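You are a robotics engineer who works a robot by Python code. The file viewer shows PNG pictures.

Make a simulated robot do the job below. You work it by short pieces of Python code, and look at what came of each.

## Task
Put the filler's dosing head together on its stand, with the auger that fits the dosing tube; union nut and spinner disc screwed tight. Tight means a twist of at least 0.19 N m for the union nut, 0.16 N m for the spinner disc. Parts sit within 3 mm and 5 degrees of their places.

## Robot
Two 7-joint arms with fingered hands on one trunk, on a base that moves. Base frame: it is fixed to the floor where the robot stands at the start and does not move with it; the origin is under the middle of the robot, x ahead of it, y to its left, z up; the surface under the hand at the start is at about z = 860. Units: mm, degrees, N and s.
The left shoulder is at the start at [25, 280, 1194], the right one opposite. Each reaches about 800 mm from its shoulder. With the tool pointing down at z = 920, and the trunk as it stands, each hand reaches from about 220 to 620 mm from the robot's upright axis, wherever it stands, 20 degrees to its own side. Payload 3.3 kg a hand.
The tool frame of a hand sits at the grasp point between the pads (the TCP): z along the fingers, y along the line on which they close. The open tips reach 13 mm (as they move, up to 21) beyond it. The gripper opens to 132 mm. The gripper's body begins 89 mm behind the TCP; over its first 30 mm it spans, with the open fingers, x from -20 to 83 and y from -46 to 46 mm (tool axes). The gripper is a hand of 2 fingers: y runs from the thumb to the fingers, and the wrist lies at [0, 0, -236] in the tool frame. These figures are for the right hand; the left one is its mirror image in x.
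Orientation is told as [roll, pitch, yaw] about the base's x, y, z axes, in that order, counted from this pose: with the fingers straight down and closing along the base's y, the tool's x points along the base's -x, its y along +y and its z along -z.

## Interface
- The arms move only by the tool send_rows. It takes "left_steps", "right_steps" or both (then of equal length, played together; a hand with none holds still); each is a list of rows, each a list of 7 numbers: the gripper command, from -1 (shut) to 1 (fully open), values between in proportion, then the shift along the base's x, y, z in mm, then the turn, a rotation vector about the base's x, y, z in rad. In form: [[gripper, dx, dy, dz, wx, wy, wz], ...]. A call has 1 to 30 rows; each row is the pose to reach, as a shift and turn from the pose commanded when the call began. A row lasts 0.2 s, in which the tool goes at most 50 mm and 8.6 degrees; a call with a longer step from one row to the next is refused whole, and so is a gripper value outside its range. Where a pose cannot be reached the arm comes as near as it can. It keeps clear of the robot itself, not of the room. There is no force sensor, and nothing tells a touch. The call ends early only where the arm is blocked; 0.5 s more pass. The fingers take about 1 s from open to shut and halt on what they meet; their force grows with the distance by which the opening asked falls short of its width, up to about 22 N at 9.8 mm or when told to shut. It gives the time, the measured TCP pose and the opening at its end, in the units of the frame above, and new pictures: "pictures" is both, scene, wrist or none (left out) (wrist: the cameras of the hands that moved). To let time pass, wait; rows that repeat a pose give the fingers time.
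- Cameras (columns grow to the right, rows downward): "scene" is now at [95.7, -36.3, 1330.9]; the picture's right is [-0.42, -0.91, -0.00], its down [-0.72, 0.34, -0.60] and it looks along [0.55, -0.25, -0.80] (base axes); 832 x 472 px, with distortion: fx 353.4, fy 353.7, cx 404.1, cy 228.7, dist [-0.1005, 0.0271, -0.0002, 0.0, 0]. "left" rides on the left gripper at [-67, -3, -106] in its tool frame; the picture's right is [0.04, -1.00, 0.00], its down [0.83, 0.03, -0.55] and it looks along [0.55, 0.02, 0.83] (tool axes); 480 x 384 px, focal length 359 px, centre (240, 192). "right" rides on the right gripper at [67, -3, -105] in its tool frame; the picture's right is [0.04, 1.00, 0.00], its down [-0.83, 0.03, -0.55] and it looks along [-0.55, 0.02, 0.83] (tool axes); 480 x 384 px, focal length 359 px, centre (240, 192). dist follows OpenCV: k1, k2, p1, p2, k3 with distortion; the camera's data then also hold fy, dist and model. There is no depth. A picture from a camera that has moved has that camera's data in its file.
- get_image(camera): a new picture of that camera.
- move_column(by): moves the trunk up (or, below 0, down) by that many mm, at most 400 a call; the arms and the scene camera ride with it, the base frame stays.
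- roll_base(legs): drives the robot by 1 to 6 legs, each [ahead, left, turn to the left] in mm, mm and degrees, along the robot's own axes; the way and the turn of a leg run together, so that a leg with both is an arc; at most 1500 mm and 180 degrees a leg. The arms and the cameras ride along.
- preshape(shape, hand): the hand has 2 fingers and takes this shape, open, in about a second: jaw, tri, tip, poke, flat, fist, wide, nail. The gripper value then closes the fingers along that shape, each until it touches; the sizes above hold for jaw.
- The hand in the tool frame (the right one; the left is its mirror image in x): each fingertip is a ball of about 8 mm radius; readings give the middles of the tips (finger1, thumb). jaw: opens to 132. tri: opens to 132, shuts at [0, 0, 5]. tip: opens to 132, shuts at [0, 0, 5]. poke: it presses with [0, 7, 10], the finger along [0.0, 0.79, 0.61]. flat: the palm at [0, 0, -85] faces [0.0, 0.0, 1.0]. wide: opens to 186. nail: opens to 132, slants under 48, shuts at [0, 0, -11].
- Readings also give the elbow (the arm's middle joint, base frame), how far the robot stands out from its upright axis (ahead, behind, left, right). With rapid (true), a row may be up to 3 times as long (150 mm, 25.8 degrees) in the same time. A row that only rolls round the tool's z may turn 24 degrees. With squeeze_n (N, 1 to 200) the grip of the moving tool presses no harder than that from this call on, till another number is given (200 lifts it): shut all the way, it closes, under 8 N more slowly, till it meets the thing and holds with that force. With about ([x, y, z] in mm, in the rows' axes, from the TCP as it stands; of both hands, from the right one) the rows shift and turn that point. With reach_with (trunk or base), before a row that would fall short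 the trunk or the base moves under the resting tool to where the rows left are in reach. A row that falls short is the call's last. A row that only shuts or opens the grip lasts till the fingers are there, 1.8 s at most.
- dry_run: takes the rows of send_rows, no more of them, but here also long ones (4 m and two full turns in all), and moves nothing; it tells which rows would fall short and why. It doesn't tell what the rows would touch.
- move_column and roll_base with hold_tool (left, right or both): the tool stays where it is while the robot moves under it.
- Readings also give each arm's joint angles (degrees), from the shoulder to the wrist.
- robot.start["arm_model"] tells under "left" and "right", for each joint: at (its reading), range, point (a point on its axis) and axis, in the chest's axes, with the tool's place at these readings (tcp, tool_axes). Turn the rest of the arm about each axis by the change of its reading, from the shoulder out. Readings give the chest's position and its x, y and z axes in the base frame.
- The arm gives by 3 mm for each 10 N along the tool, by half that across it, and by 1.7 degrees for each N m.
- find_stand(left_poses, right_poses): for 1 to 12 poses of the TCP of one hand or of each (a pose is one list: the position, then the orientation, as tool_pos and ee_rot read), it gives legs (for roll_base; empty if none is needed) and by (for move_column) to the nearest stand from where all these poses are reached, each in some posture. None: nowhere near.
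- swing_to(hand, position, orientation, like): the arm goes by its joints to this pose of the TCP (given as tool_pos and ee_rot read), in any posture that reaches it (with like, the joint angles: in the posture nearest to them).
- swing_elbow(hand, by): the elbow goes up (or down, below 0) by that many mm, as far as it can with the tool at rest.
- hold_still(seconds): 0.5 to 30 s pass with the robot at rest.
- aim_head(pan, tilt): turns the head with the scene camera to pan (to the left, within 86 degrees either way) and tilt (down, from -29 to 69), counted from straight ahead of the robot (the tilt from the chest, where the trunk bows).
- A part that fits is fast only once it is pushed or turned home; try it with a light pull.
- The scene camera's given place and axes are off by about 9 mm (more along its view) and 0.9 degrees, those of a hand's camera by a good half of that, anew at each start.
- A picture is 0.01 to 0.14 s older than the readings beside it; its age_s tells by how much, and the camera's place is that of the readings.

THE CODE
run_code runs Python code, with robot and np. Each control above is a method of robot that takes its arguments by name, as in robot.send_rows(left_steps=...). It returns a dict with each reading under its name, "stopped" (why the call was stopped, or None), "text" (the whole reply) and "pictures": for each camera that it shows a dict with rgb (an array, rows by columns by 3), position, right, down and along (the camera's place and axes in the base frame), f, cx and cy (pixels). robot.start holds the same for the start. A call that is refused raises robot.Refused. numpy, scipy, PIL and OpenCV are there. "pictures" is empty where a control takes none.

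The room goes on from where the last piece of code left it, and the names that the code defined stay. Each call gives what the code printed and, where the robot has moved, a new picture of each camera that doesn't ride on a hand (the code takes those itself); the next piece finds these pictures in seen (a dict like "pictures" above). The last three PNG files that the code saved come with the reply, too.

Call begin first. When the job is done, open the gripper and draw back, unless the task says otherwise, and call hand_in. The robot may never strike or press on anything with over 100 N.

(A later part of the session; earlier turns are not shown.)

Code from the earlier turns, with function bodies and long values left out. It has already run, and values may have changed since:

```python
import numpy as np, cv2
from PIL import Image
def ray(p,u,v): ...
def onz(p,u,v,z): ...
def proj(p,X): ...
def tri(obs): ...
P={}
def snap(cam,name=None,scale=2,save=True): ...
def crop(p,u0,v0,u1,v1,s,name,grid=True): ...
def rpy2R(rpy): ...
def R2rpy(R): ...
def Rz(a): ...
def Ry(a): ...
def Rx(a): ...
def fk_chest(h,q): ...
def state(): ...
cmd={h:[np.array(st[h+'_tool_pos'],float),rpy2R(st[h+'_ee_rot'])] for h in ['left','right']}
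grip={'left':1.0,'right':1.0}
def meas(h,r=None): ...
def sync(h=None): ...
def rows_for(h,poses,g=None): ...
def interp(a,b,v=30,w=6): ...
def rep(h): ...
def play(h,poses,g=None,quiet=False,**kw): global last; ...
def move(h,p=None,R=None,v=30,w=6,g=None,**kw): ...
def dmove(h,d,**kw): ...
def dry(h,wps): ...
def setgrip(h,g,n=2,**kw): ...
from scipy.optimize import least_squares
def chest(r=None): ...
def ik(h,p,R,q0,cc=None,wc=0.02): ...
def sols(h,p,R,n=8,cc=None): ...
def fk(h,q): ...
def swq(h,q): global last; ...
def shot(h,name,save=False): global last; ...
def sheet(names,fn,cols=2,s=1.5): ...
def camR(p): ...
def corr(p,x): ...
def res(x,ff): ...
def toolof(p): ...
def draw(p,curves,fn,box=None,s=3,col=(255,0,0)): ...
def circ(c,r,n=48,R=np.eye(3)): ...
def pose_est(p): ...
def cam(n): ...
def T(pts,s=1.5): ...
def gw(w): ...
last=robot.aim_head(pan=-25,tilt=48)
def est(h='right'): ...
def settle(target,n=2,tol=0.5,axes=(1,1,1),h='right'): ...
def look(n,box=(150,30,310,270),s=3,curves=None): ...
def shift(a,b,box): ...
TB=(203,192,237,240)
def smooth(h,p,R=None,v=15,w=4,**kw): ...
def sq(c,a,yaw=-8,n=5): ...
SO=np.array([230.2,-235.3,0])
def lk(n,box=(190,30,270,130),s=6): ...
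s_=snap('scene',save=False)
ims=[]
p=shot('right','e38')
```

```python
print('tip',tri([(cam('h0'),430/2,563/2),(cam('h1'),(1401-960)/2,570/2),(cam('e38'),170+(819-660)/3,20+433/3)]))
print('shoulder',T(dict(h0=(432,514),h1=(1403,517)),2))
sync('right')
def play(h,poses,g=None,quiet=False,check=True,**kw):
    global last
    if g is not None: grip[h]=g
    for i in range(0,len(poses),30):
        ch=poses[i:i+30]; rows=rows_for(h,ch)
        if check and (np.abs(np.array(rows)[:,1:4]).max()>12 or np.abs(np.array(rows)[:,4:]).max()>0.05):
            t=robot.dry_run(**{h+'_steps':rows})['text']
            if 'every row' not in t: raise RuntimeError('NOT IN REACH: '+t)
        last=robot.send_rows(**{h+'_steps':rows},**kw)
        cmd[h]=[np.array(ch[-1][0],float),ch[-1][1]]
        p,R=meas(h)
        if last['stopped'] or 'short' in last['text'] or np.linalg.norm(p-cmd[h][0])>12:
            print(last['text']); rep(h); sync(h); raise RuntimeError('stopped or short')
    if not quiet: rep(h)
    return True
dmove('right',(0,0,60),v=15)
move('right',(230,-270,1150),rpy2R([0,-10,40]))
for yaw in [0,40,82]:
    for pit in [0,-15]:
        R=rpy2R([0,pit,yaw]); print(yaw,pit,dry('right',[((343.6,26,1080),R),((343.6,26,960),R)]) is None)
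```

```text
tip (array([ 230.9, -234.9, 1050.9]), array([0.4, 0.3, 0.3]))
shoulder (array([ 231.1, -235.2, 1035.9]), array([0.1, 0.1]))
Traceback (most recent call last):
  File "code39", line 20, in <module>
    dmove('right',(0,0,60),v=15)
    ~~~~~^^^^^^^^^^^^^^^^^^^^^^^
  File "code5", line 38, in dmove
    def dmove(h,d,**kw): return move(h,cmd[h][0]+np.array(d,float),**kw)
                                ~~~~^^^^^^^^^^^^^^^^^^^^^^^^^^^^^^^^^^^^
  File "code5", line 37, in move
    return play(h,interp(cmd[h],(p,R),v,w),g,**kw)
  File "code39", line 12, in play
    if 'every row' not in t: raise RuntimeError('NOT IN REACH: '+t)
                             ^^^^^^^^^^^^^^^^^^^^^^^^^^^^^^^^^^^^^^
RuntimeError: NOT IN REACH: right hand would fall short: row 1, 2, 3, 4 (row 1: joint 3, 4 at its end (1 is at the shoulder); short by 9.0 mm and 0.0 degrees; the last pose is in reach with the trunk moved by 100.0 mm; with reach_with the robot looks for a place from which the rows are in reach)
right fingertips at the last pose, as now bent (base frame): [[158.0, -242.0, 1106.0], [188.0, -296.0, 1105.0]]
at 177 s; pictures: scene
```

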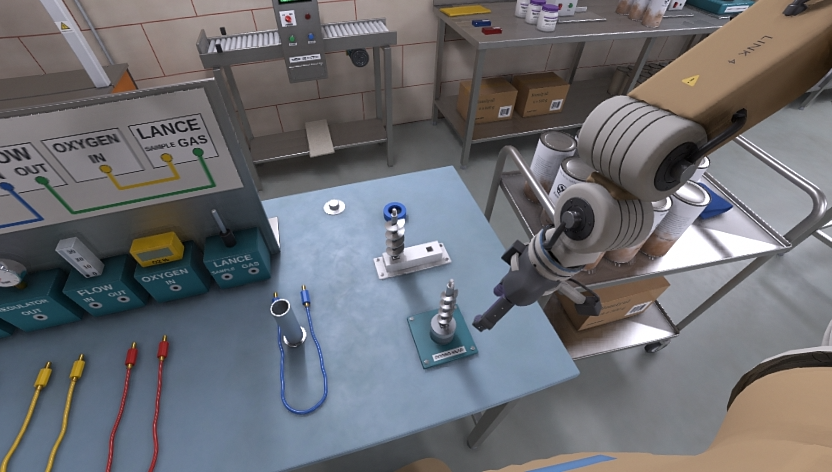

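```python
move('right',(180,-295,1085),rpy2R([0,-3,35]),w=4)
move('right',(240,-270,1160),rpy2R([0,0,40]))
for yaw,pit in [(0,0),(82,0),(40,-10),(40,-20)]:
    R=rpy2R([0,pit,yaw]); print(yaw,pit); dry('right',[((343.6,26,1080),R),((343.6,26,960),R)])
print(robot.find_stand(right_poses=[[343.6,26,960,0,0,40],[343.6,26,1190,0,0,40],[231,-235,1190,0,0,40],[231,-235,1010,0,0,40]])['text'])
```

```text
right t 178.1 pos [ 181.6 -295.7 1085.5] rot [0.2, -2.9, 35.1] err [ 1.6 -0.7  0.5] [0.11 0.2  0.11] w 45.8 q [129.2, 42.2, -138.4, 133.7, -55.0, 5.3, 46.6] stop None
right t 179.4 pos [ 242.7 -271.  1161.1] rot [0.0, 0.4, 40.2] err [ 2.7 -1.   1.1] [-0.26  0.31  0.2 ] w 45.8 q [131.3, 33.5, -126.4, 114.4, -66.2, 25.9, 35.1] stop None
0 0
2 rows: right hand would fall short: row 1, 2 (row 1: the arm would meet the robot's body; short by 65.0 mm and 8.0 degrees; no clear posture reaches the last pose from here; it does with the base 71.0 mm ahead and 71.0 to the left; it does with the tool turned by [11.0, -11.0, 0.0] degrees about the base axes; with reach_with the robot looks for a place from which the rows are in reach)
right fingertips at the last pose, as now bent (base frame): [[344.0, 57.0, 956.0], [345.0, -5.0, 956.0]]
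82 0
3 rows: right hand would fall short: row 2, 3 (row 2: the arm would meet the robot's body; short by 65.0 mm and 8.0 degrees; no clear posture reaches the last pose from here; it does with the base 71.0 mm ahead and 71.0 to the left; it does with the tool turned by [9.0, -12.0, 0.0] degrees about the base axes; with reach_with the robot looks for a place from which the rows are in reach)
right fingertips at the last pose, as now bent (base frame): [[314.0, 30.0, 956.0], [375.0, 21.0, 956.0]]
40 -10
2 rows: right hand would fall short: row 1, 2 (row 1: the arm would meet the robot's body; short by 11.0 mm and 0.0 degrees; no clear posture reaches the last pose from here; it does with the base 100.0 mm ahead and 0.0 to the left; it does with the tool turned by [15.0, -1.0, 2.0] degrees about the base axes; with reach_with the robot looks for a place from which the rows are in reach)
right fingertips at the last pose, as now bent (base frame): [[325.0, 50.0, 956.0], [365.0, 2.0, 956.0]]
40 -20
2 rows: every row is in reach
right fingertips at the last pose, as now bent (base frame): [[326.0, 50.0, 956.0], [366.0, 3.0, 956.0]]
legs: [[75.0, 150.0, 0.0]]
by: 0.0
at 179 s; pictures: scene
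```

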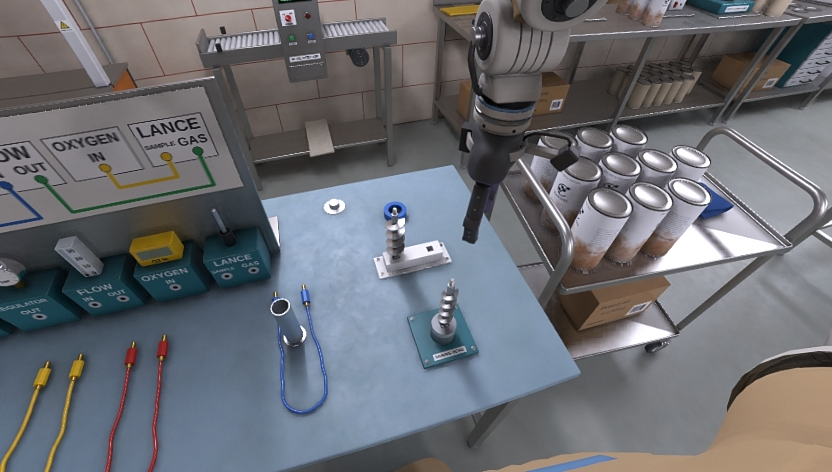

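```python
def dry2(h,wps,v=150,w=20):
    poses=[];a=cmd[h]
    for p,R in wps:
        b=(np.array(p,float),R); poses+=interp(a,b,v,w); a=b
    if len(poses)>30: print('too many',len(poses)); poses=poses[:30]
    t=robot.dry_run(**{h+'_steps':rows_for(h,poses)})['text'].split('\n')[0]
    import re
    m=re.search(r'short: row (\d+)',t)
    if m:
        p,R=poses[int(m.group(1))-1]; print('  first short at',p.round(),R2rpy(R).round(),t[:260])
    else: print('  ',t)
    return m is None
for yaw,pit in [(40,-20),(60,-20),(82,-20),(82,-25)]:
    R=rpy2R([0,pit,yaw]); print(yaw,pit)
    dry2('right',[((343.6,26,1080),R),((343.6,26,960),R),((343.6,26,1170),R),((231,-235,1170),R),((231,-235,1010),R)])
for pit in [-35,-45]:
    print('nut',pit)
    dry2('right',[((231,-235,1080),rpy2R([0,pit,60])),((231,-235,905),rpy2R([0,pit,60]))]+[((231,-235,905),rpy2R([0,pit,y])) for y in (120,180,220)])
    dry2('right',[((231,-235,1080),rpy2R([0,pit,60])),((231,-235,905),rpy2R([0,pit,60]))]+[((231,-235,905),rpy2R([0,pit,y])) for y in (0,-60,-120)])
```

```text
40 -20
   every row is in reach
60 -20
   every row is in reach
82 -20
   every row is in reach
82 -25
   every row is in reach
nut -35
  first short at [ 231. -235.  905.] [ -0. -35. 165.] right hand would fall short: row 12, 13, 14, 15, 16 (row 12: joint 3 at its end (1 is at the shoulder); short by 2.0 mm and 8.0 degrees; another posture of the arm reaches the last pose; with reach_with the robot looks for a place from which the rows are in re
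  first short at [ 231. -235.  905.] [  0. -35. -90.] right hand would fall short: row 15, 16, 17 (row 15: joint 6 at its end (1 is at the shoulder); short by 0.0 mm and 14.0 degrees; the last pose is in reach with the trunk moved by -100.0 mm; with reach_with the robot looks for a place from which the rows are i
nut -45
  first short at [ 231. -235.  905.] [  0. -45. 150.] right hand would fall short: row 11, 12, 13, 14, 15, 16 (row 11: joint 3 at its end (1 is at the shoulder); short by 0.0 mm and 13.0 degrees; another posture of the arm reaches the last pose; with reach_with the robot looks for a place from which the rows are 
  first short at [ 231. -235.  905.] [ -0. -45. -45.] right hand would fall short: row 12, 13, 14, 15, 16, 17 (row 12: the arm would meet the robot's body; short by 0.0 mm and 11.0 degrees; another posture of the arm reaches the last pose; with reach_with the robot looks for a place from which the rows are in rea
at 179 s; pictures: scene
```

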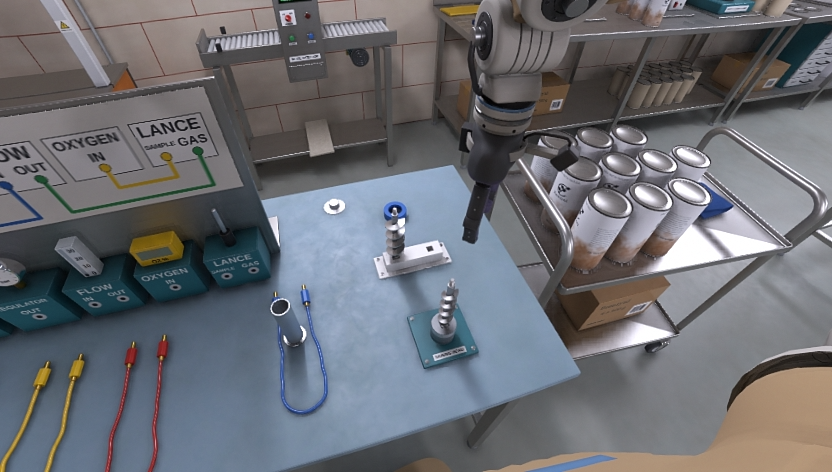

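```python
RT=rpy2R([0,-20,70])
TU=np.array([343.6,26.4,0])
gp=TU+[0,0,960]-RT@np.array([0,0,4.8])
move('right',(300,-100,1130),RT,g=gw(70),w=6)
move('right',gp+[0,0,90],RT)
move('right',gp+[0,0,45],RT,v=15)
p=shot('right','t0'); print(pose_est(p)[0].round(1),R2rpy(pose_est(p)[1]).round(2))
tc=lambda c=TU,z=974:[circ(c+[0,0,z],17,24),circ(c+[0,0,z],15,24),circ(c+[0,0,z-110],22,24)]
draw(cam(p),tc(),'x0',box=(120,40,340,260),s=4)
```

```text
right t 181.2 pos [ 300.5  -99.5 1131.1] rot [0.0, -19.5, 70.0] err [0.5 0.5 1.1] [-0.47  0.17  0.  ] w 69.1 q [117.2, 21.7, -119.1, 103.8, -46.1, 15.4, 15.9] stop None
right t 182.9 pos [ 344.6   24.6 1054.5] rot [0.1, -19.6, 70.1] err [ 1.6 -0.3 -0. ] [-0.34  0.22  0.13] w 69.2 q [101.6, -5.0, -120.2, 69.6, -43.4, 17.8, 13.2] stop None
right t 184.5 pos [ 346.1   22.7 1010.4] rot [0.0, -19.8, 70.1] err [ 3.1 -2.2  0.9] [-0.19  0.07  0.1 ] w 69.2 q [95.6, -6.1, -122.6, 66.0, -40.6, 15.0, 10.9] stop None
[ 345.7   23.2 1010.4] [-1.000e-02 -1.979e+01  7.007e+01]
at 185 s; pictures: scene, x0.png
```

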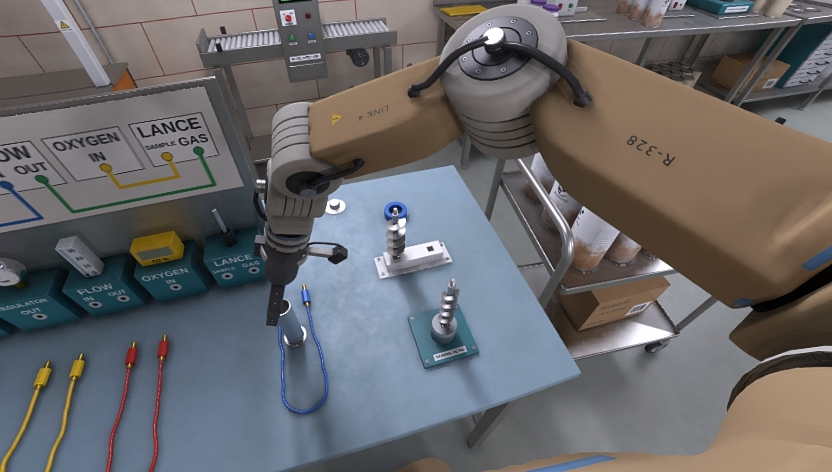

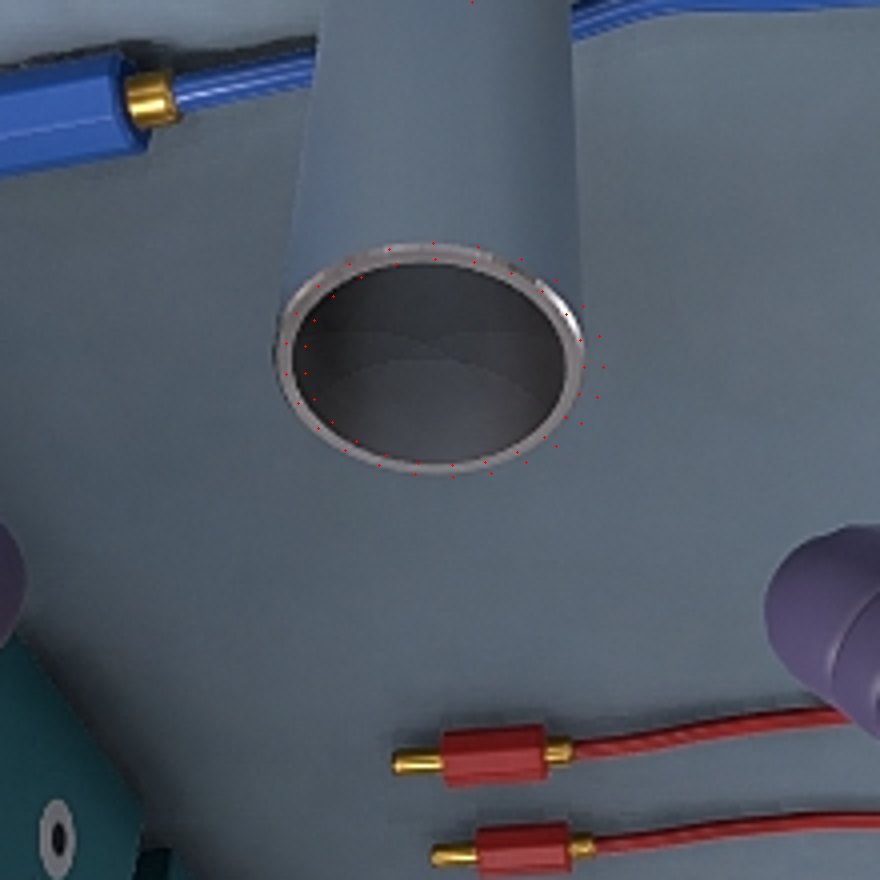

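```python
from scipy.ndimage import map_coordinates,gaussian_filter
def edges(p,pts,rng_=4,sign=0,chan=None):
    g=p['rgb'].astype(float); g=g.mean(2) if chan is None else g@np.array(chan,float)
    g=gaussian_filter(g,0.6)
    uv=proj(p,pts); t=np.roll(uv,-1,0)-np.roll(uv,1,0); n=np.c_[t[:,1],-t[:,0]]; n/=np.linalg.norm(n,axis=1)[:,None]
    n*=np.sign(((uv-uv.mean(0))*n).sum(1).mean())
    ss=np.arange(-rng_,rng_+.01,.25); xy=uv[:,None]+ss[None,:,None]*n[:,None]
    pr=map_coordinates(g,[xy[...,1],xy[...,0]],order=1,mode='nearest'); d=np.gradient(pr,axis=1)*4
    d=np.abs(d) if sign==0 else d*sign
    k=d.argmax(1); return uv+ss[k][:,None]*n,n,d.max(1)
def fitc(p,c,r,free='xy',sign=0,chan=None,mask=None,rngs=(6,3,2),thr=4,R=np.eye(3),n=72):
    x=np.r_[c,r].astype(float); idx=['xyzr'.index(k) for k in free]
    for rg in rngs:
        pts=circ(x[:3],x[3],n,R); e,nn,st_=edges(p,pts,rg,sign,chan)
        ok=(st_>thr)&(e[:,0]>1)&(e[:,0]<p['rgb'].shape[1]-2)&(e[:,1]>1)&(e[:,1]<p['rgb'].shape[0]-2)
        if mask is not None: ok&=mask(e)
        def f(y):
            z=x.copy(); z[idx]=y; return ((proj(p,circ(z[:3],z[3],n,R))-e)*nn).sum(1)[ok]
        s_=least_squares(f,x[idx],loss='cauchy',f_scale=0.4); x[idx]=s_.x
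    return x,float(np.median(np.abs(s_.fun))),int(ok.sum())
for n in ['d0','d1','d2','t0']:
    print(n,fitc(cam(n),TU+[0,0,974],15,'xyr',sign=1))
c=fitc(cam('t0'),TU+[0,0,974],15,'xy',sign=1)[0][:3]
pe,Re=pose_est(P['t0'])
d=(np.array([c[0],c[1],960])-Re@np.array([0,0,4.8]))-pe; print(d)
dmove('right',d*[1,1,0]); dmove('right',d*[0,0,1],v=10)
p=shot('right','t1'); pe,Re=pose_est(p)
c,e,k=fitc(cam(p),c,15,'xy',sign=1); print(c,e,k,'ball centre',pe+Re@np.array([0,0,4.8]))
draw(cam(p),tc(c[:3]*[1,1,0]),'x0',s=2)
```

```text
d0 (array([344.54195245,  28.42928418, 974.        ,  14.75135987]), 0.031159507670395947, 72)
d1 (array([344.65209426,  27.38868331, 974.        ,  14.66514366]), 0.017829170793225824, 72)
d2 (array([343.93672959,  26.83857848, 974.        ,  14.72731881]), 0.21970584006898974, 72)
t0 (array([345.18382338,  26.02054419, 974.        ,  14.68707919]), 0.12486821841088387, 72)
[ -1.27654932   1.534986   -45.91869353]
right t 185.5 pos [ 343.6   25.3 1010.8] rot [0.0, -19.8, 70.1] err [ 1.8 -1.1  1.3] [-0.19  0.07  0.1 ] w 69.2 q [95.5, -6.4, -122.5, 65.8, -40.7, 14.9, 11.0] stop None
right t 186.9 pos [342.6  26.2 963.8] rot [0.1, -19.6, 70.1] err [ 0.8 -0.2  0.2] [-0.34  0.22  0.13] w 69.2 q [88.8, -8.4, -125.2, 60.0, -37.8, 13.4, 8.2] stop None
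[345.0026804   28.37158239 974.          15.        ] 0.2957669768116109 72 ball centre [342.63187649  28.06094552 959.74343689]
at 187 s; pictures: scene, x0.png
```

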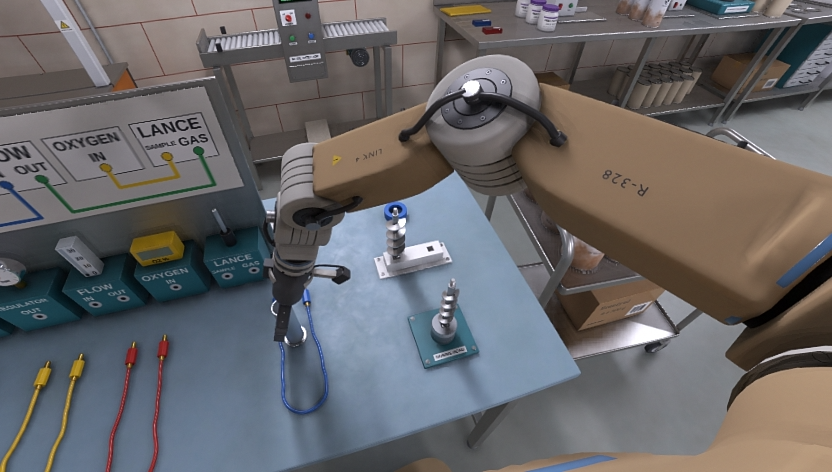

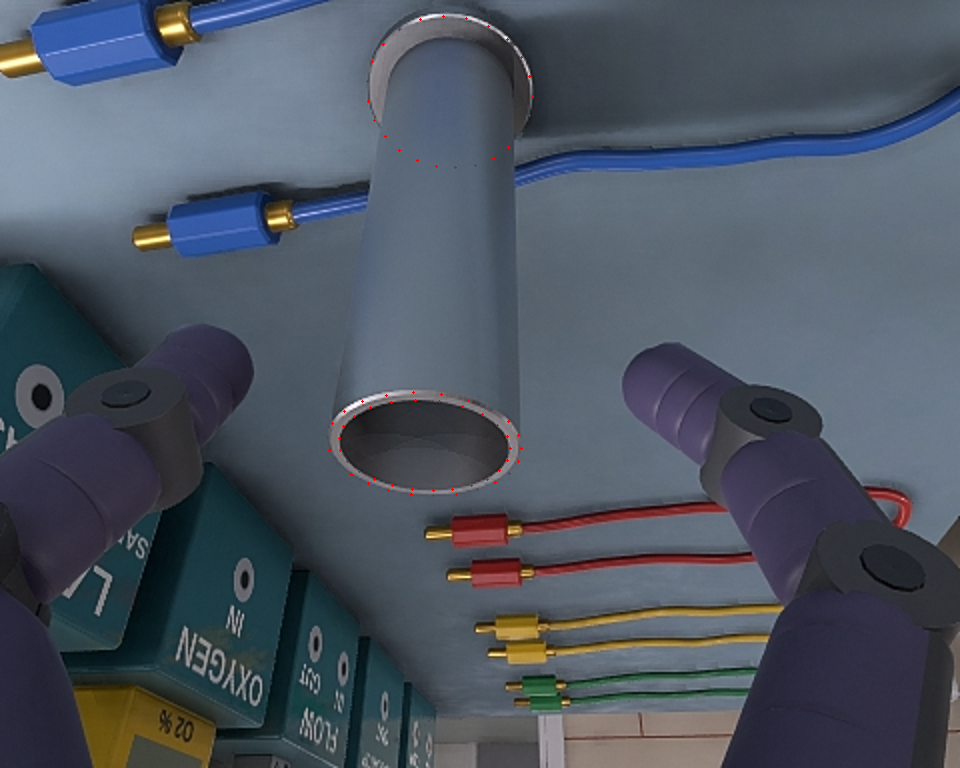

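```python
print(fitc(cam('t1'),c[:3],14.72,'xyz',sign=1))
dmove('right',(2.0,0,0),quiet=True)
p=shot('right','t2'); pe,Re=pose_est(p)
c2,e,k=fitc(cam(p),c[:3],14.72,'xyz',sign=1); print(c2,e,k,'in tool',Re.T@(c2[:3]-[0,0,c2[2]-pe[2]+4.5]-pe))
```

```text
(array([344.62148716,  27.40669307, 974.60391365,  14.72      ]), 0.031554842343015116, 72)
[344.30345728  26.32246864 975.51544812  14.72      ] 0.229633110263331 72 in tool [ 0.64562666 -0.1350433   4.55078286]
at 188 s; pictures: scene
```

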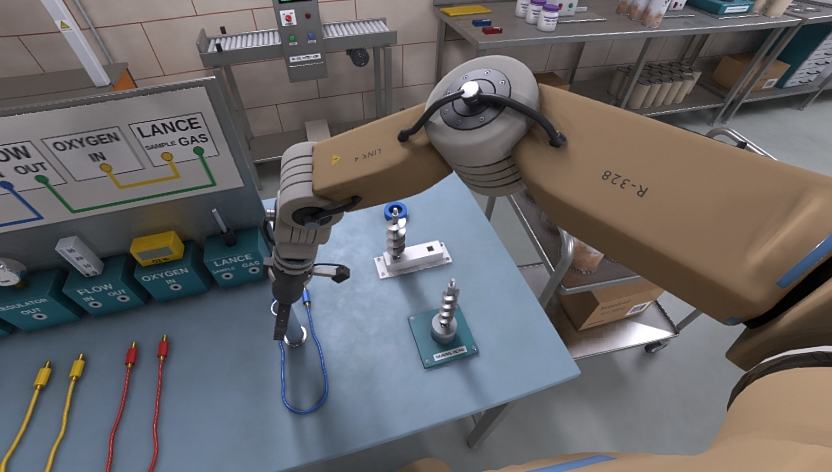

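```python
dmove('right',(-0.2,-0.6,0),quiet=True)
setgrip('right',gw(42),n=3,quiet=True,squeeze_n=7)
shot('right','t2')
setgrip('right',-1,n=3,quiet=True,squeeze_n=7)
setgrip('right',-1,n=2,squeeze_n=10)
shot('right','t3')
dmove('right',(0,0,8),v=2); shot('right','t4')
TT=(170,196,265,245); FB=(186,13,268,45)
print(shift('t2','t3',TT),shift('t3','t4',TT))
ims=[draw(cam(n),[],None,(130,0,300,260),3) for n in ['t2','t3','t4']]
Image.fromarray(np.hstack(ims)).save('x0.png')
```

```text
right t 192.5 pos [344.7  24.6 965.8] rot [0.0, -19.8, 70.1] err [ 1.1 -1.2  2.2] [-0.19  0.07  0.1 ] w 30.0 q [88.8, -8.5, -125.3, 59.2, -37.8, 13.9, 7.9] stop None
right t 194.1 pos [344.8  24.7 972.9] rot [0.0, -19.8, 70.1] err [ 1.2 -1.1  1.3] [-0.19  0.07  0.1 ] w 30.0 q [89.8, -8.0, -124.7, 60.5, -38.3, 13.8, 8.3] stop None
(np.float64(0.75), np.float64(0.61), 0.9) (np.float64(0.21), np.float64(-0.43), 0.93)
at 195 s; pictures: scene, x0.png
```

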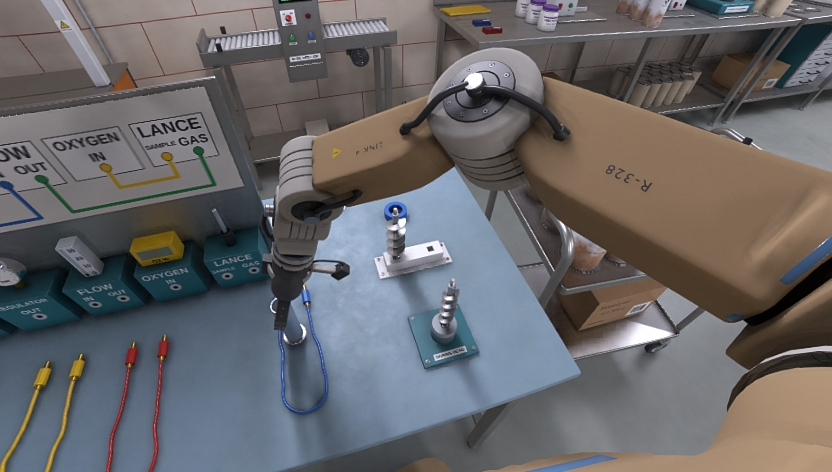

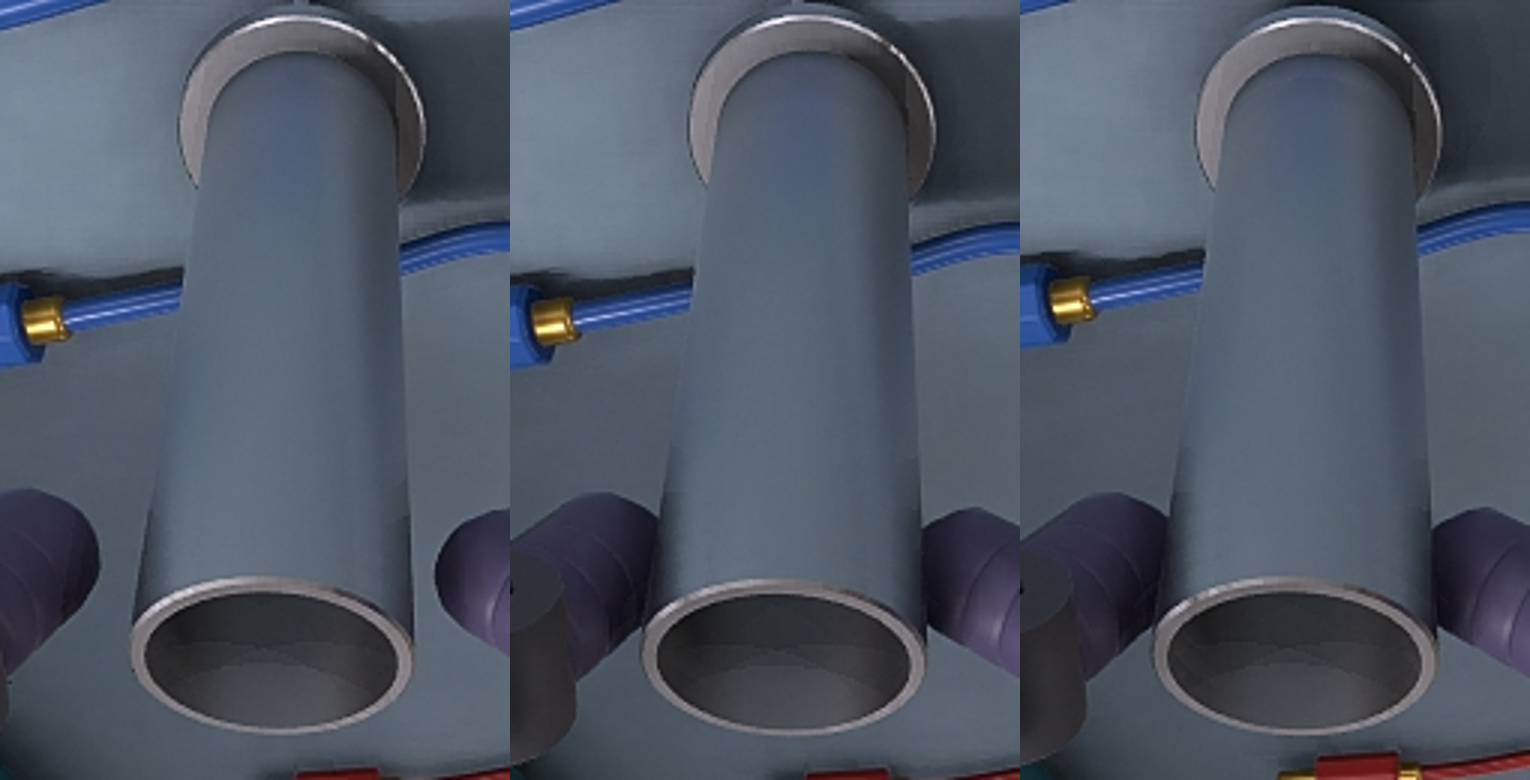

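```python
smooth('right',cmd['right'][0]+[0,0,212],v=20)
shot('right','t5'); print(shift('t4','t5',TT),shift('t4','t5',FB))
AX=np.array([230.7,-235.1,0])
tgt=AX+[0,0,1175]-RT@np.array([0,0,4.8])
smooth('right',tgt+[-1,0,0],v=20)
p=shot('right','t6'); print(shift('t4','t6',TT),shift('t4','t6',FB))
pe,Re=pose_est(p); print(pe,R2rpy(Re))
draw(cam(p),[circ(AX+[0,0,1051],3.2,16)],'x0',s=2)
s_=snap('scene',save=False); crop(s_,400,160,520,370,5,'x1')
```

```text
right t 198.3 pos [ 345.2   26.8 1183.3] rot [0.0, -19.7, 70.0] err [ 1.6  1.  -0.3] [-0.28  0.1   0.  ] w 29.7 q [115.6, -3.5, -110.9, 69.3, -55.4, 28.9, 12.8] stop None
(np.float64(-1.23), np.float64(-0.28), 0.77) (np.float64(1.15), np.float64(-0.25), 0.84)
right t 204.5 pos [ 228.9 -237.3 1181.4] rot [0.0, -19.7, 70.2] err [-0.2 -0.7  1.9] [-0.28  0.1   0.2 ] w 29.7 q [127.7, 53.0, -114.1, 125.4, -61.7, 20.5, 6.6] stop None
(np.float64(-1.65), np.float64(-0.75), 0.8) (np.float64(1.4), np.float64(-0.05), 0.78)
[ 229.60921888 -236.14579669 1181.03968511] [ 3.33173426e-02 -1.97950135e+01  7.00932770e+01]
at 205 s; pictures: scene, x0.png, x1.png
```

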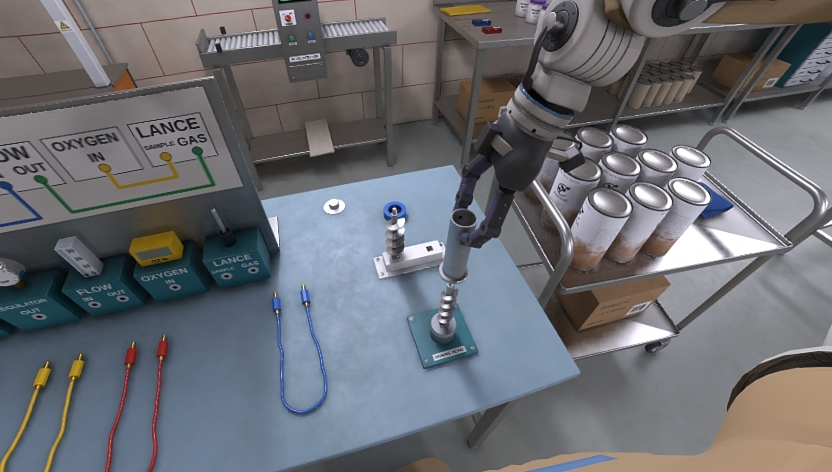

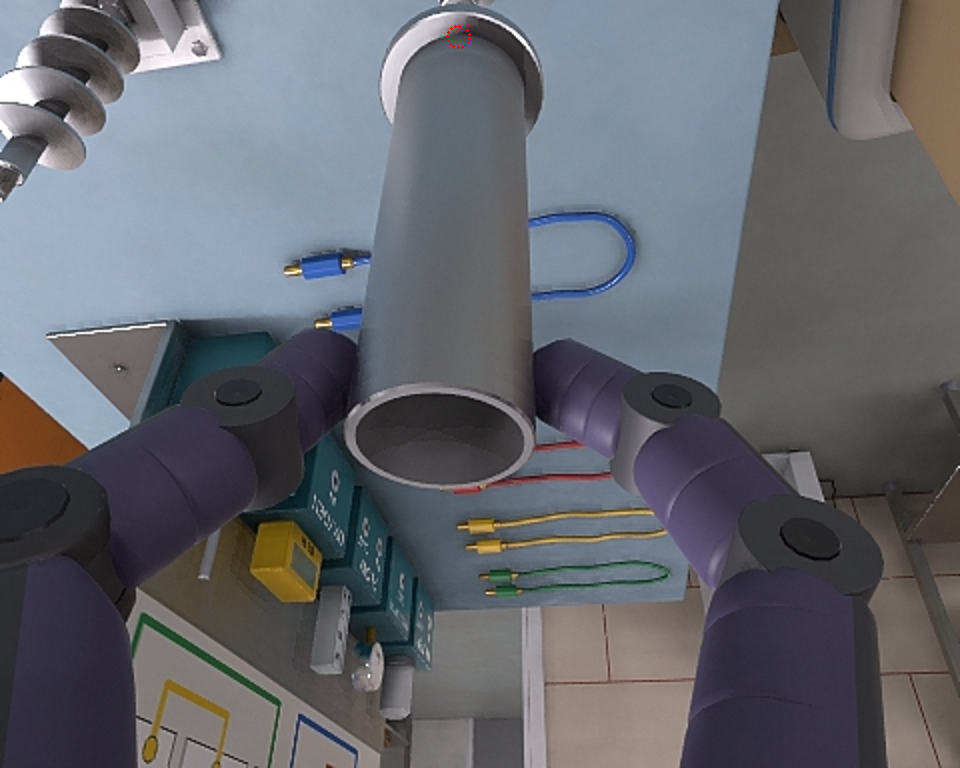

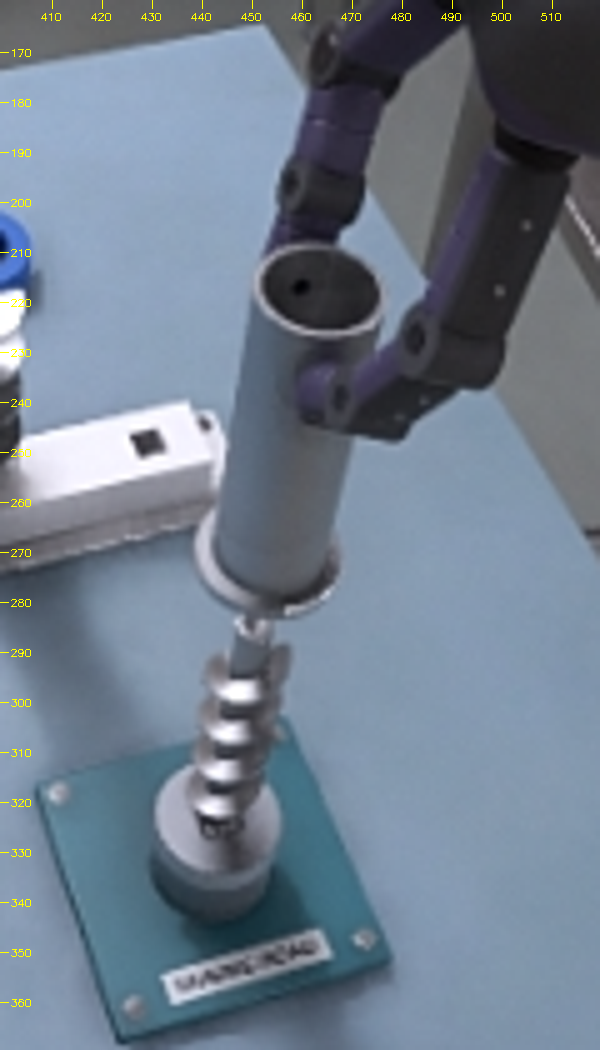

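```python
def tube_in_tool(n,init=None,show=False):
    p=P[n]; q=cam(p); pe,Re=pose_est(p)
    t0=pe+Re@(init[0] if init else np.array([-4.,0,-9]))
    top,e1,k1=fitc(q,t0,14.72,'xyz',sign=1)
    # flange: inner corner line hidden, use outer rim; depth follows from the tube's length
    f0=pe+Re@init[1] if init else top[:3]-[0,0,110]
    f0[2]=top[2]-110
    u0=proj(q,f0)[0]
    fl,e2,k2=fitc(q,f0,22,'xy',sign=0,mask=lambda e:e[:,1]<u0[1]+14,rngs=(3,2,1.5))
    if show: draw(q,[circ(top[:3],14.72,24),circ(fl[:3],22,36)],'x0',box=(150,0,300,260),s=4)
    print(n,'top',top[:3].round(1),round(e1,2),'flange',fl[:3].round(1),round(e2,2),k2,'tool',(Re.T@(top[:3]-pe)).round(2),(Re.T@(fl[:3]-pe)).round(2))
    return Re.T@(top[:3]-pe),Re.T@(fl[:3]-pe)
for n in ['t2','t3','t4','t5','t6']: TI=tube_in_tool(n,show=(n=='t6'))
```

```text
t2 top [344.7  26.5 975.1] 0.03 flange [344.6  26.7 865.1] 0.26 45 tool [-4.41  0.71 -8.44] [32.67  0.95 95.12]
t3 top [344.3  26.3 975.1] 0.05 flange [344.4  26.5 865.1] 0.22 45 tool [-4.25  0.98 -8.93] [32.83  0.94 94.64]
t4 top [343.5  25.9 981.7] 0.24 flange [344.5  26.5 871.7] 0.19 44 tool [-3.96  1.09 -9.07] [32.46  0.39 94.73]
t5 top [ 342.8   25.8 1194.3] 0.03 flange [ 343.    26.7 1084.3] 0.56 44 tool [-3.92  0.64 -8.99] [32.35  0.64 94.86]
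t6 top [ 229.3 -235.3 1190.6] 0.23 flange [ 229.8 -233.5 1080.6] 0.39 43 tool [-3.93  0.55 -8.73] [31.6   0.7  95.39]
at 205 s; pictures: x0.png
```

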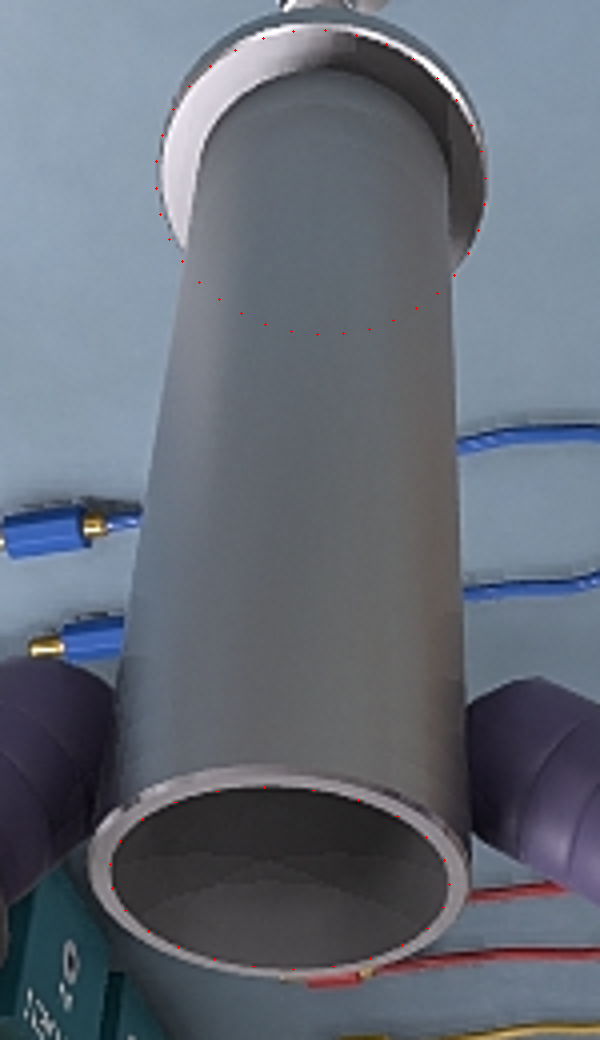

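```python
FT=np.array([32.5,1.0,94.8]); TP=np.array([-3.95,0.6,-8.9])
def tl(n,save=True):
    p=shot('right',n); pe,Re=pose_est(p)
    print(n,last['time_s'],'flange',(pe+Re@FT).round(1),'top',(pe+Re@TP).round(1),'zerr',round(pe[2]-cmd['right'][0][2],1),'w',last['right_gripper_width'],'sh',[tuple(map(float,shift('t6',n,b))) for b in (TT,FB2)])
    return draw(cam(p),[],None,(160,0,300,260),3)
FB2=(190,13,270,60)
dmove('right',(1.2,-0.5,-25),v=6,quiet=True); a=tl('t7')
dmove('right',(0,0,-28),v=5,quiet=True); b=tl('t8')
Image.fromarray(np.hstack([a,b])).save('x0.png')
s_=snap('scene',save=False); crop(s_,410,250,490,350,9,'x1')
```

```text
t7 206.9 flange [ 231.2 -234.4 1056.5] top [ 231.3 -235.3 1166.5] zerr 2.2 w 29.7 sh [(-0.02, -0.09, 0.95), (-0.08, 0.39, 0.98)]
t8 208.9 flange [ 230.2 -235.5 1027.7] top [ 230.4 -236.4 1137.6] zerr 1.3 w 29.7 sh [(-0.01, -0.05, 0.91), (0.04, -0.25, 0.98)]
at 209 s; pictures: scene, x0.png, x1.png
```

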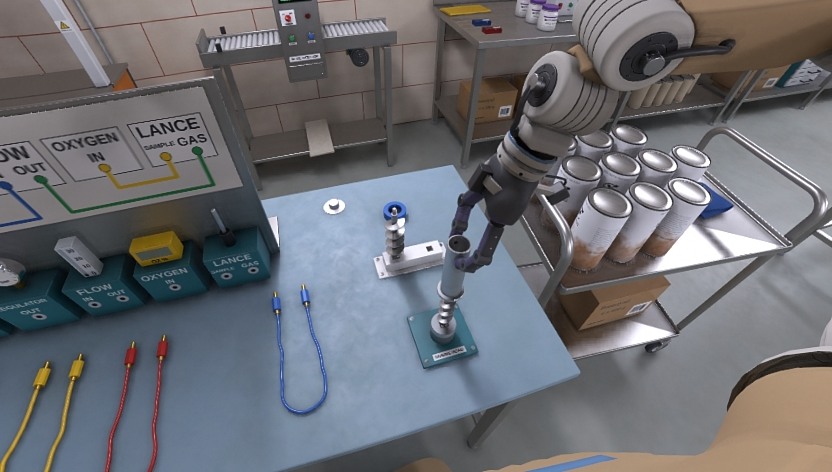

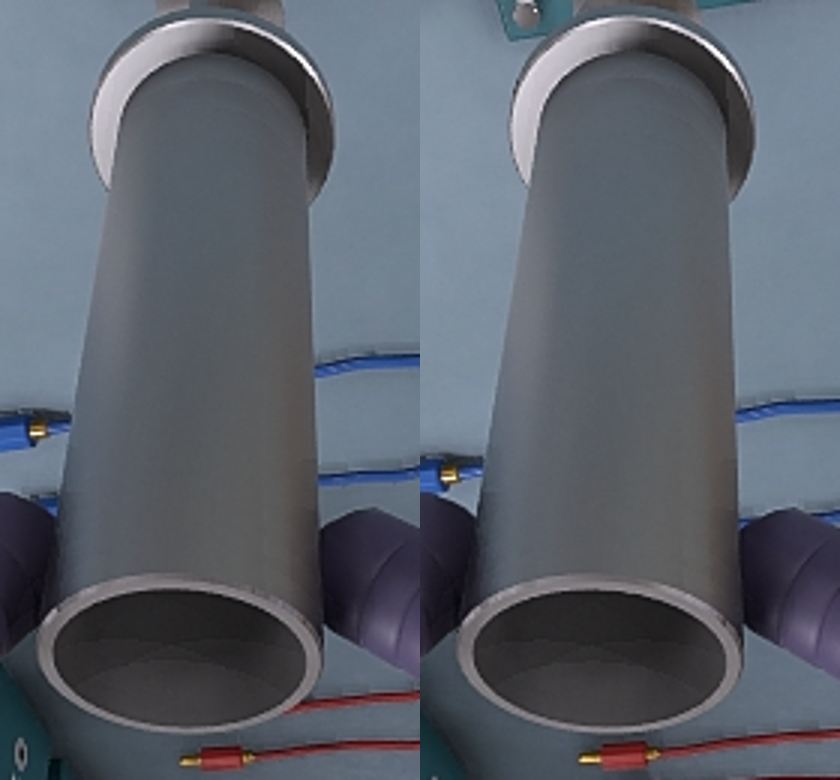

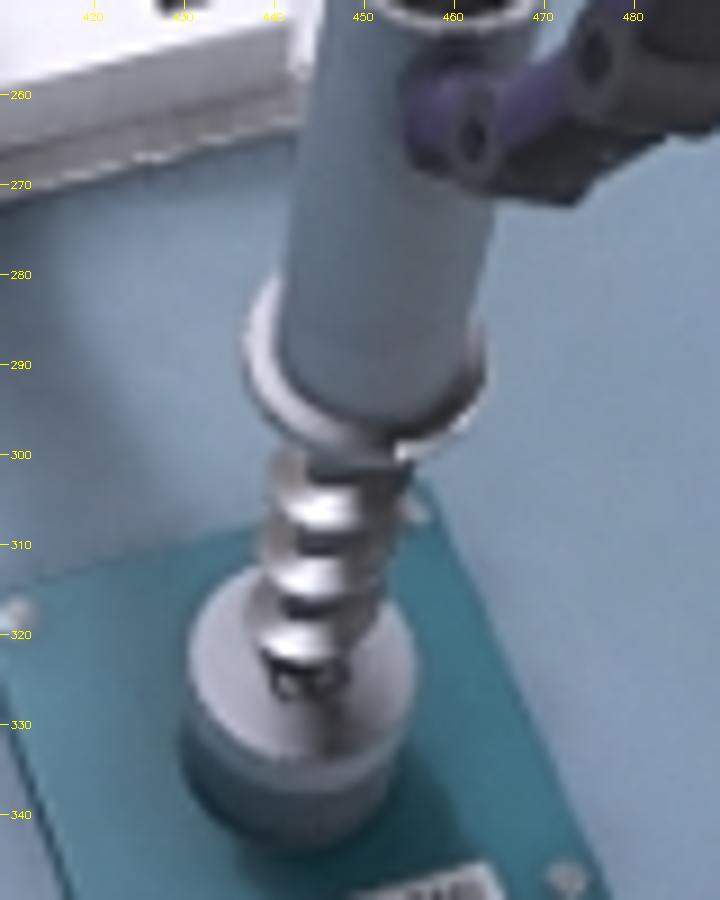

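```python
ims=[]
for i in range(9):
    dmove('right',(0,0,-4),v=1.4,quiet=True); ims.append(tl('t9'))
    s1=shift('t6','t9',TT); s2_=shift('t6','t9',FB2)
    if abs(s1[1])>1.0 or abs(s2_[1])>2.5 or abs(s2_[0])>2.5: break
Image.fromarray(np.hstack([ims[0],ims[-1]])).save('x0.png')
s_=snap('scene',save=False); crop(s_,410,250,490,350,9,'x1')
```

```text
t9 210.4 flange [ 232.1 -235.6 1023.3] top [ 232.2 -236.5 1133.2] zerr 0.9 w 29.7 sh [(-0.0, -0.02, 0.91), (-0.02, -0.74, 0.97)]
t9 211.6 flange [ 230.7 -235.2 1019.7] top [ 230.9 -236.1 1129.6] zerr 1.4 w 29.7 sh [(-0.0, -0.04, 0.91), (0.07, -0.37, 0.97)]
t9 213.3 flange [ 229.9 -235.2 1014.7] top [ 230.  -236.1 1124.6] zerr 0.4 w 29.7 sh [(-0.01, -0.07, 0.89), (0.05, -0.22, 0.97)]
t9 214.9 flange [ 230.4 -235.4 1010.2] top [ 230.5 -236.3 1120.1] zerr -0.1 w 29.7 sh [(-0.02, -0.14, 0.87), (-0.02, 0.27, 0.97)]
t9 216.2 flange [ 229.6 -234.6 1007.2] top [ 229.7 -235.5 1117.1] zerr 0.9 w 29.7 sh [(-0.01, -0.12, 0.87), (0.01, 0.07, 0.98)]
t9 217.5 flange [ 230.2 -235.7 1003.7] top [ 230.3 -236.6 1113.6] zerr 1.4 w 29.7 sh [(-0.0, -0.13, 0.87), (0.02, 0.06, 0.97)]
t9 219.0 flange [ 229.4 -235.6  999.1] top [ 229.5 -236.5 1109.1] zerr 0.8 w 29.7 sh [(0.02, -0.08, 0.87), (-0.04, -0.52, 0.94)]
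t9 220.3 flange [ 230.7 -234.3  996.1] top [ 230.8 -235.1 1106. ] zerr 1.8 w 29.7 sh [(0.01, -0.15, 0.86), (0.02, 0.05, 0.96)]
t9 221.6 flange [ 230.6 -235.3  992.9] top [ 230.7 -236.2 1102.8] zerr 2.5 w 29.7 sh [(0.03, -0.11, 0.86), (0.09, -0.37, 0.94)]
at 222 s; pictures: scene, x0.png, x1.png
```

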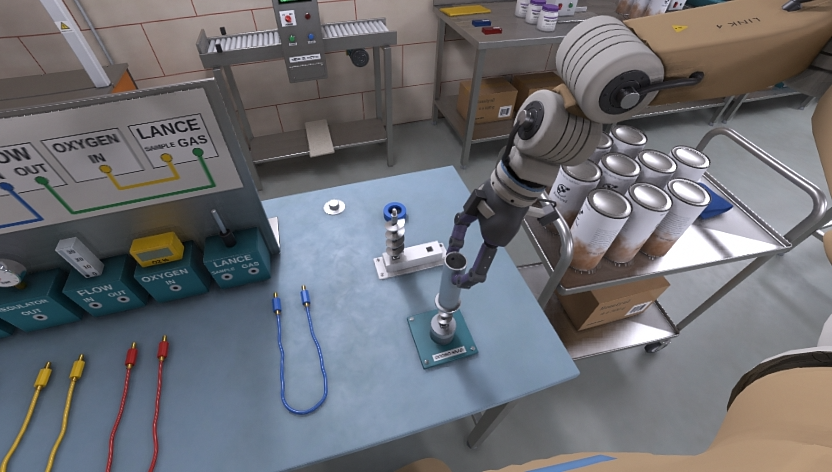

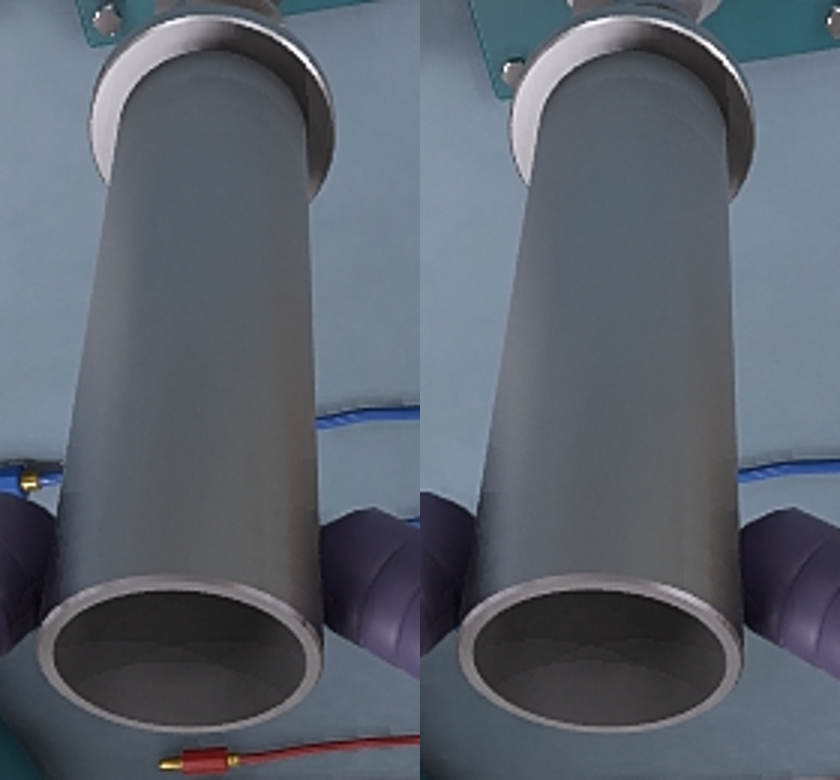

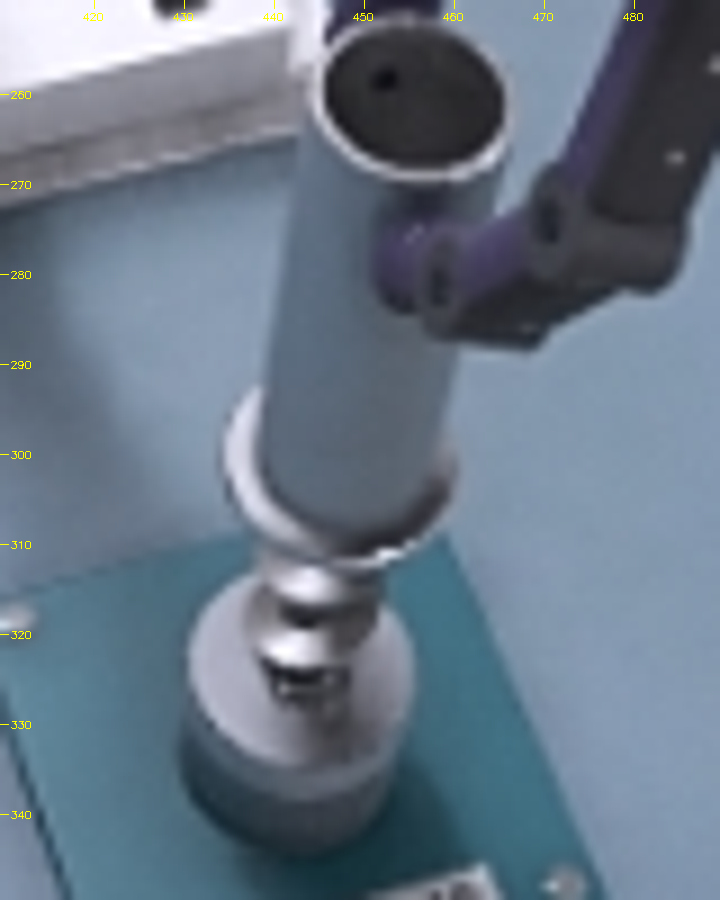

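```python
ims=[]
for dz in [-8]*8+[-4,-3,-2,-2,-1.5,-1.5,-1.5,-1.5]:
    dmove('right',(0,0,dz),v=min(2.5,abs(dz)/2),quiet=True); ims.append(tl('t9'))
    s1=shift('t6','t9',TT); s2_=shift('t6','t9',FB2)
    if abs(s1[1])>0.9 or abs(s2_[1])>3 or abs(s2_[0])>3: break
Image.fromarray(np.hstack([ims[0],ims[-1]])).save('x0.png')
s_=snap('scene',save=False); crop(s_,410,250,490,350,9,'x1')
```

```text
t9 223.2 flange [ 230.1 -235.4  983.7] top [ 230.3 -236.2 1093.6] zerr 1.4 w 29.7 sh [(-0.01, -0.36, 0.81), (0.02, 1.1, 0.96)]
t9 224.8 flange [ 230.  -235.1  976.1] top [ 230.1 -235.9 1086. ] zerr 1.8 w 29.7 sh [(0.03, -0.11, 0.86), (0.01, -0.72, 0.94)]
t9 226.4 flange [ 229.5 -234.9  967.6] top [ 229.7 -235.8 1077.5] zerr 1.3 w 29.7 sh [(-0.01, -0.2, 0.84), (0.04, -0.03, 0.96)]
t9 228.0 flange [ 229.8 -233.8  959.1] top [ 229.9 -234.8 1069. ] zerr 0.8 w 29.7 sh [(0.02, -0.25, 0.83), (0.01, 0.1, 0.95)]
t9 229.8 flange [ 231.3 -235.3  951.1] top [ 231.3 -236.3 1061. ] zerr 0.8 w 29.7 sh [(-0.0, -0.28, 0.75), (0.01, 0.33, 0.92)]
t9 231.3 flange [ 229.9 -235.2  943.3] top [ 230.  -236.2 1053.2] zerr 0.9 w 29.7 sh [(0.07, -0.33, 0.53), (0.01, 0.41, 0.91)]
t9 233.0 flange [ 231.2 -235.4  934.7] top [ 231.4 -236.3 1044.7] zerr 0.4 w 29.7 sh [(1.12, -0.25, 0.49), (-0.22, -0.34, 0.89)]
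t9 234.8 flange [ 231.4 -235.2  926.5] top [ 231.5 -236.2 1036.4] zerr 0.2 w 29.7 sh [(1.06, -0.35, 0.51), (-0.2, -0.43, 0.89)]
t9 235.8 flange [ 230.9 -234.6  924. ] top [ 231.  -235.5 1033.9] zerr 1.7 w 29.7 sh [(0.97, -0.47, 0.55), (-0.26, 0.02, 0.92)]
t9 236.9 flange [ 230.2 -234.9  920.5] top [ 230.3 -235.6 1030.5] zerr 1.2 w 29.7 sh [(1.0, -0.4, 0.59), (-0.25, -0.2, 0.91)]
t9 238.1 flange [ 229.6 -235.4  919.2] top [ 229.8 -236.2 1029.1] zerr 1.9 w 29.7 sh [(0.99, -0.38, 0.6), (-0.24, -0.21, 0.91)]
t9 239.3 flange [ 230.7 -234.6  917.4] top [ 230.9 -235.4 1027.4] zerr 2.1 w 29.7 sh [(0.95, -0.41, 0.61), (-0.29, -0.11, 0.92)]
t9 240.5 flange [ 231.  -235.9  915.1] top [ 231.1 -236.9 1025. ] zerr 1.3 w 29.7 sh [(0.87, -0.16, 0.59), (-0.32, 0.86, 0.91)]
t9 241.5 flange [ 230.5 -234.2  914.1] top [ 230.6 -235.3 1024. ] zerr 1.8 w 29.3 sh [(1.34, 1.41, 0.62), (0.12, 0.96, 0.94)]
at 241 s; pictures: scene, x0.png, x1.png
```

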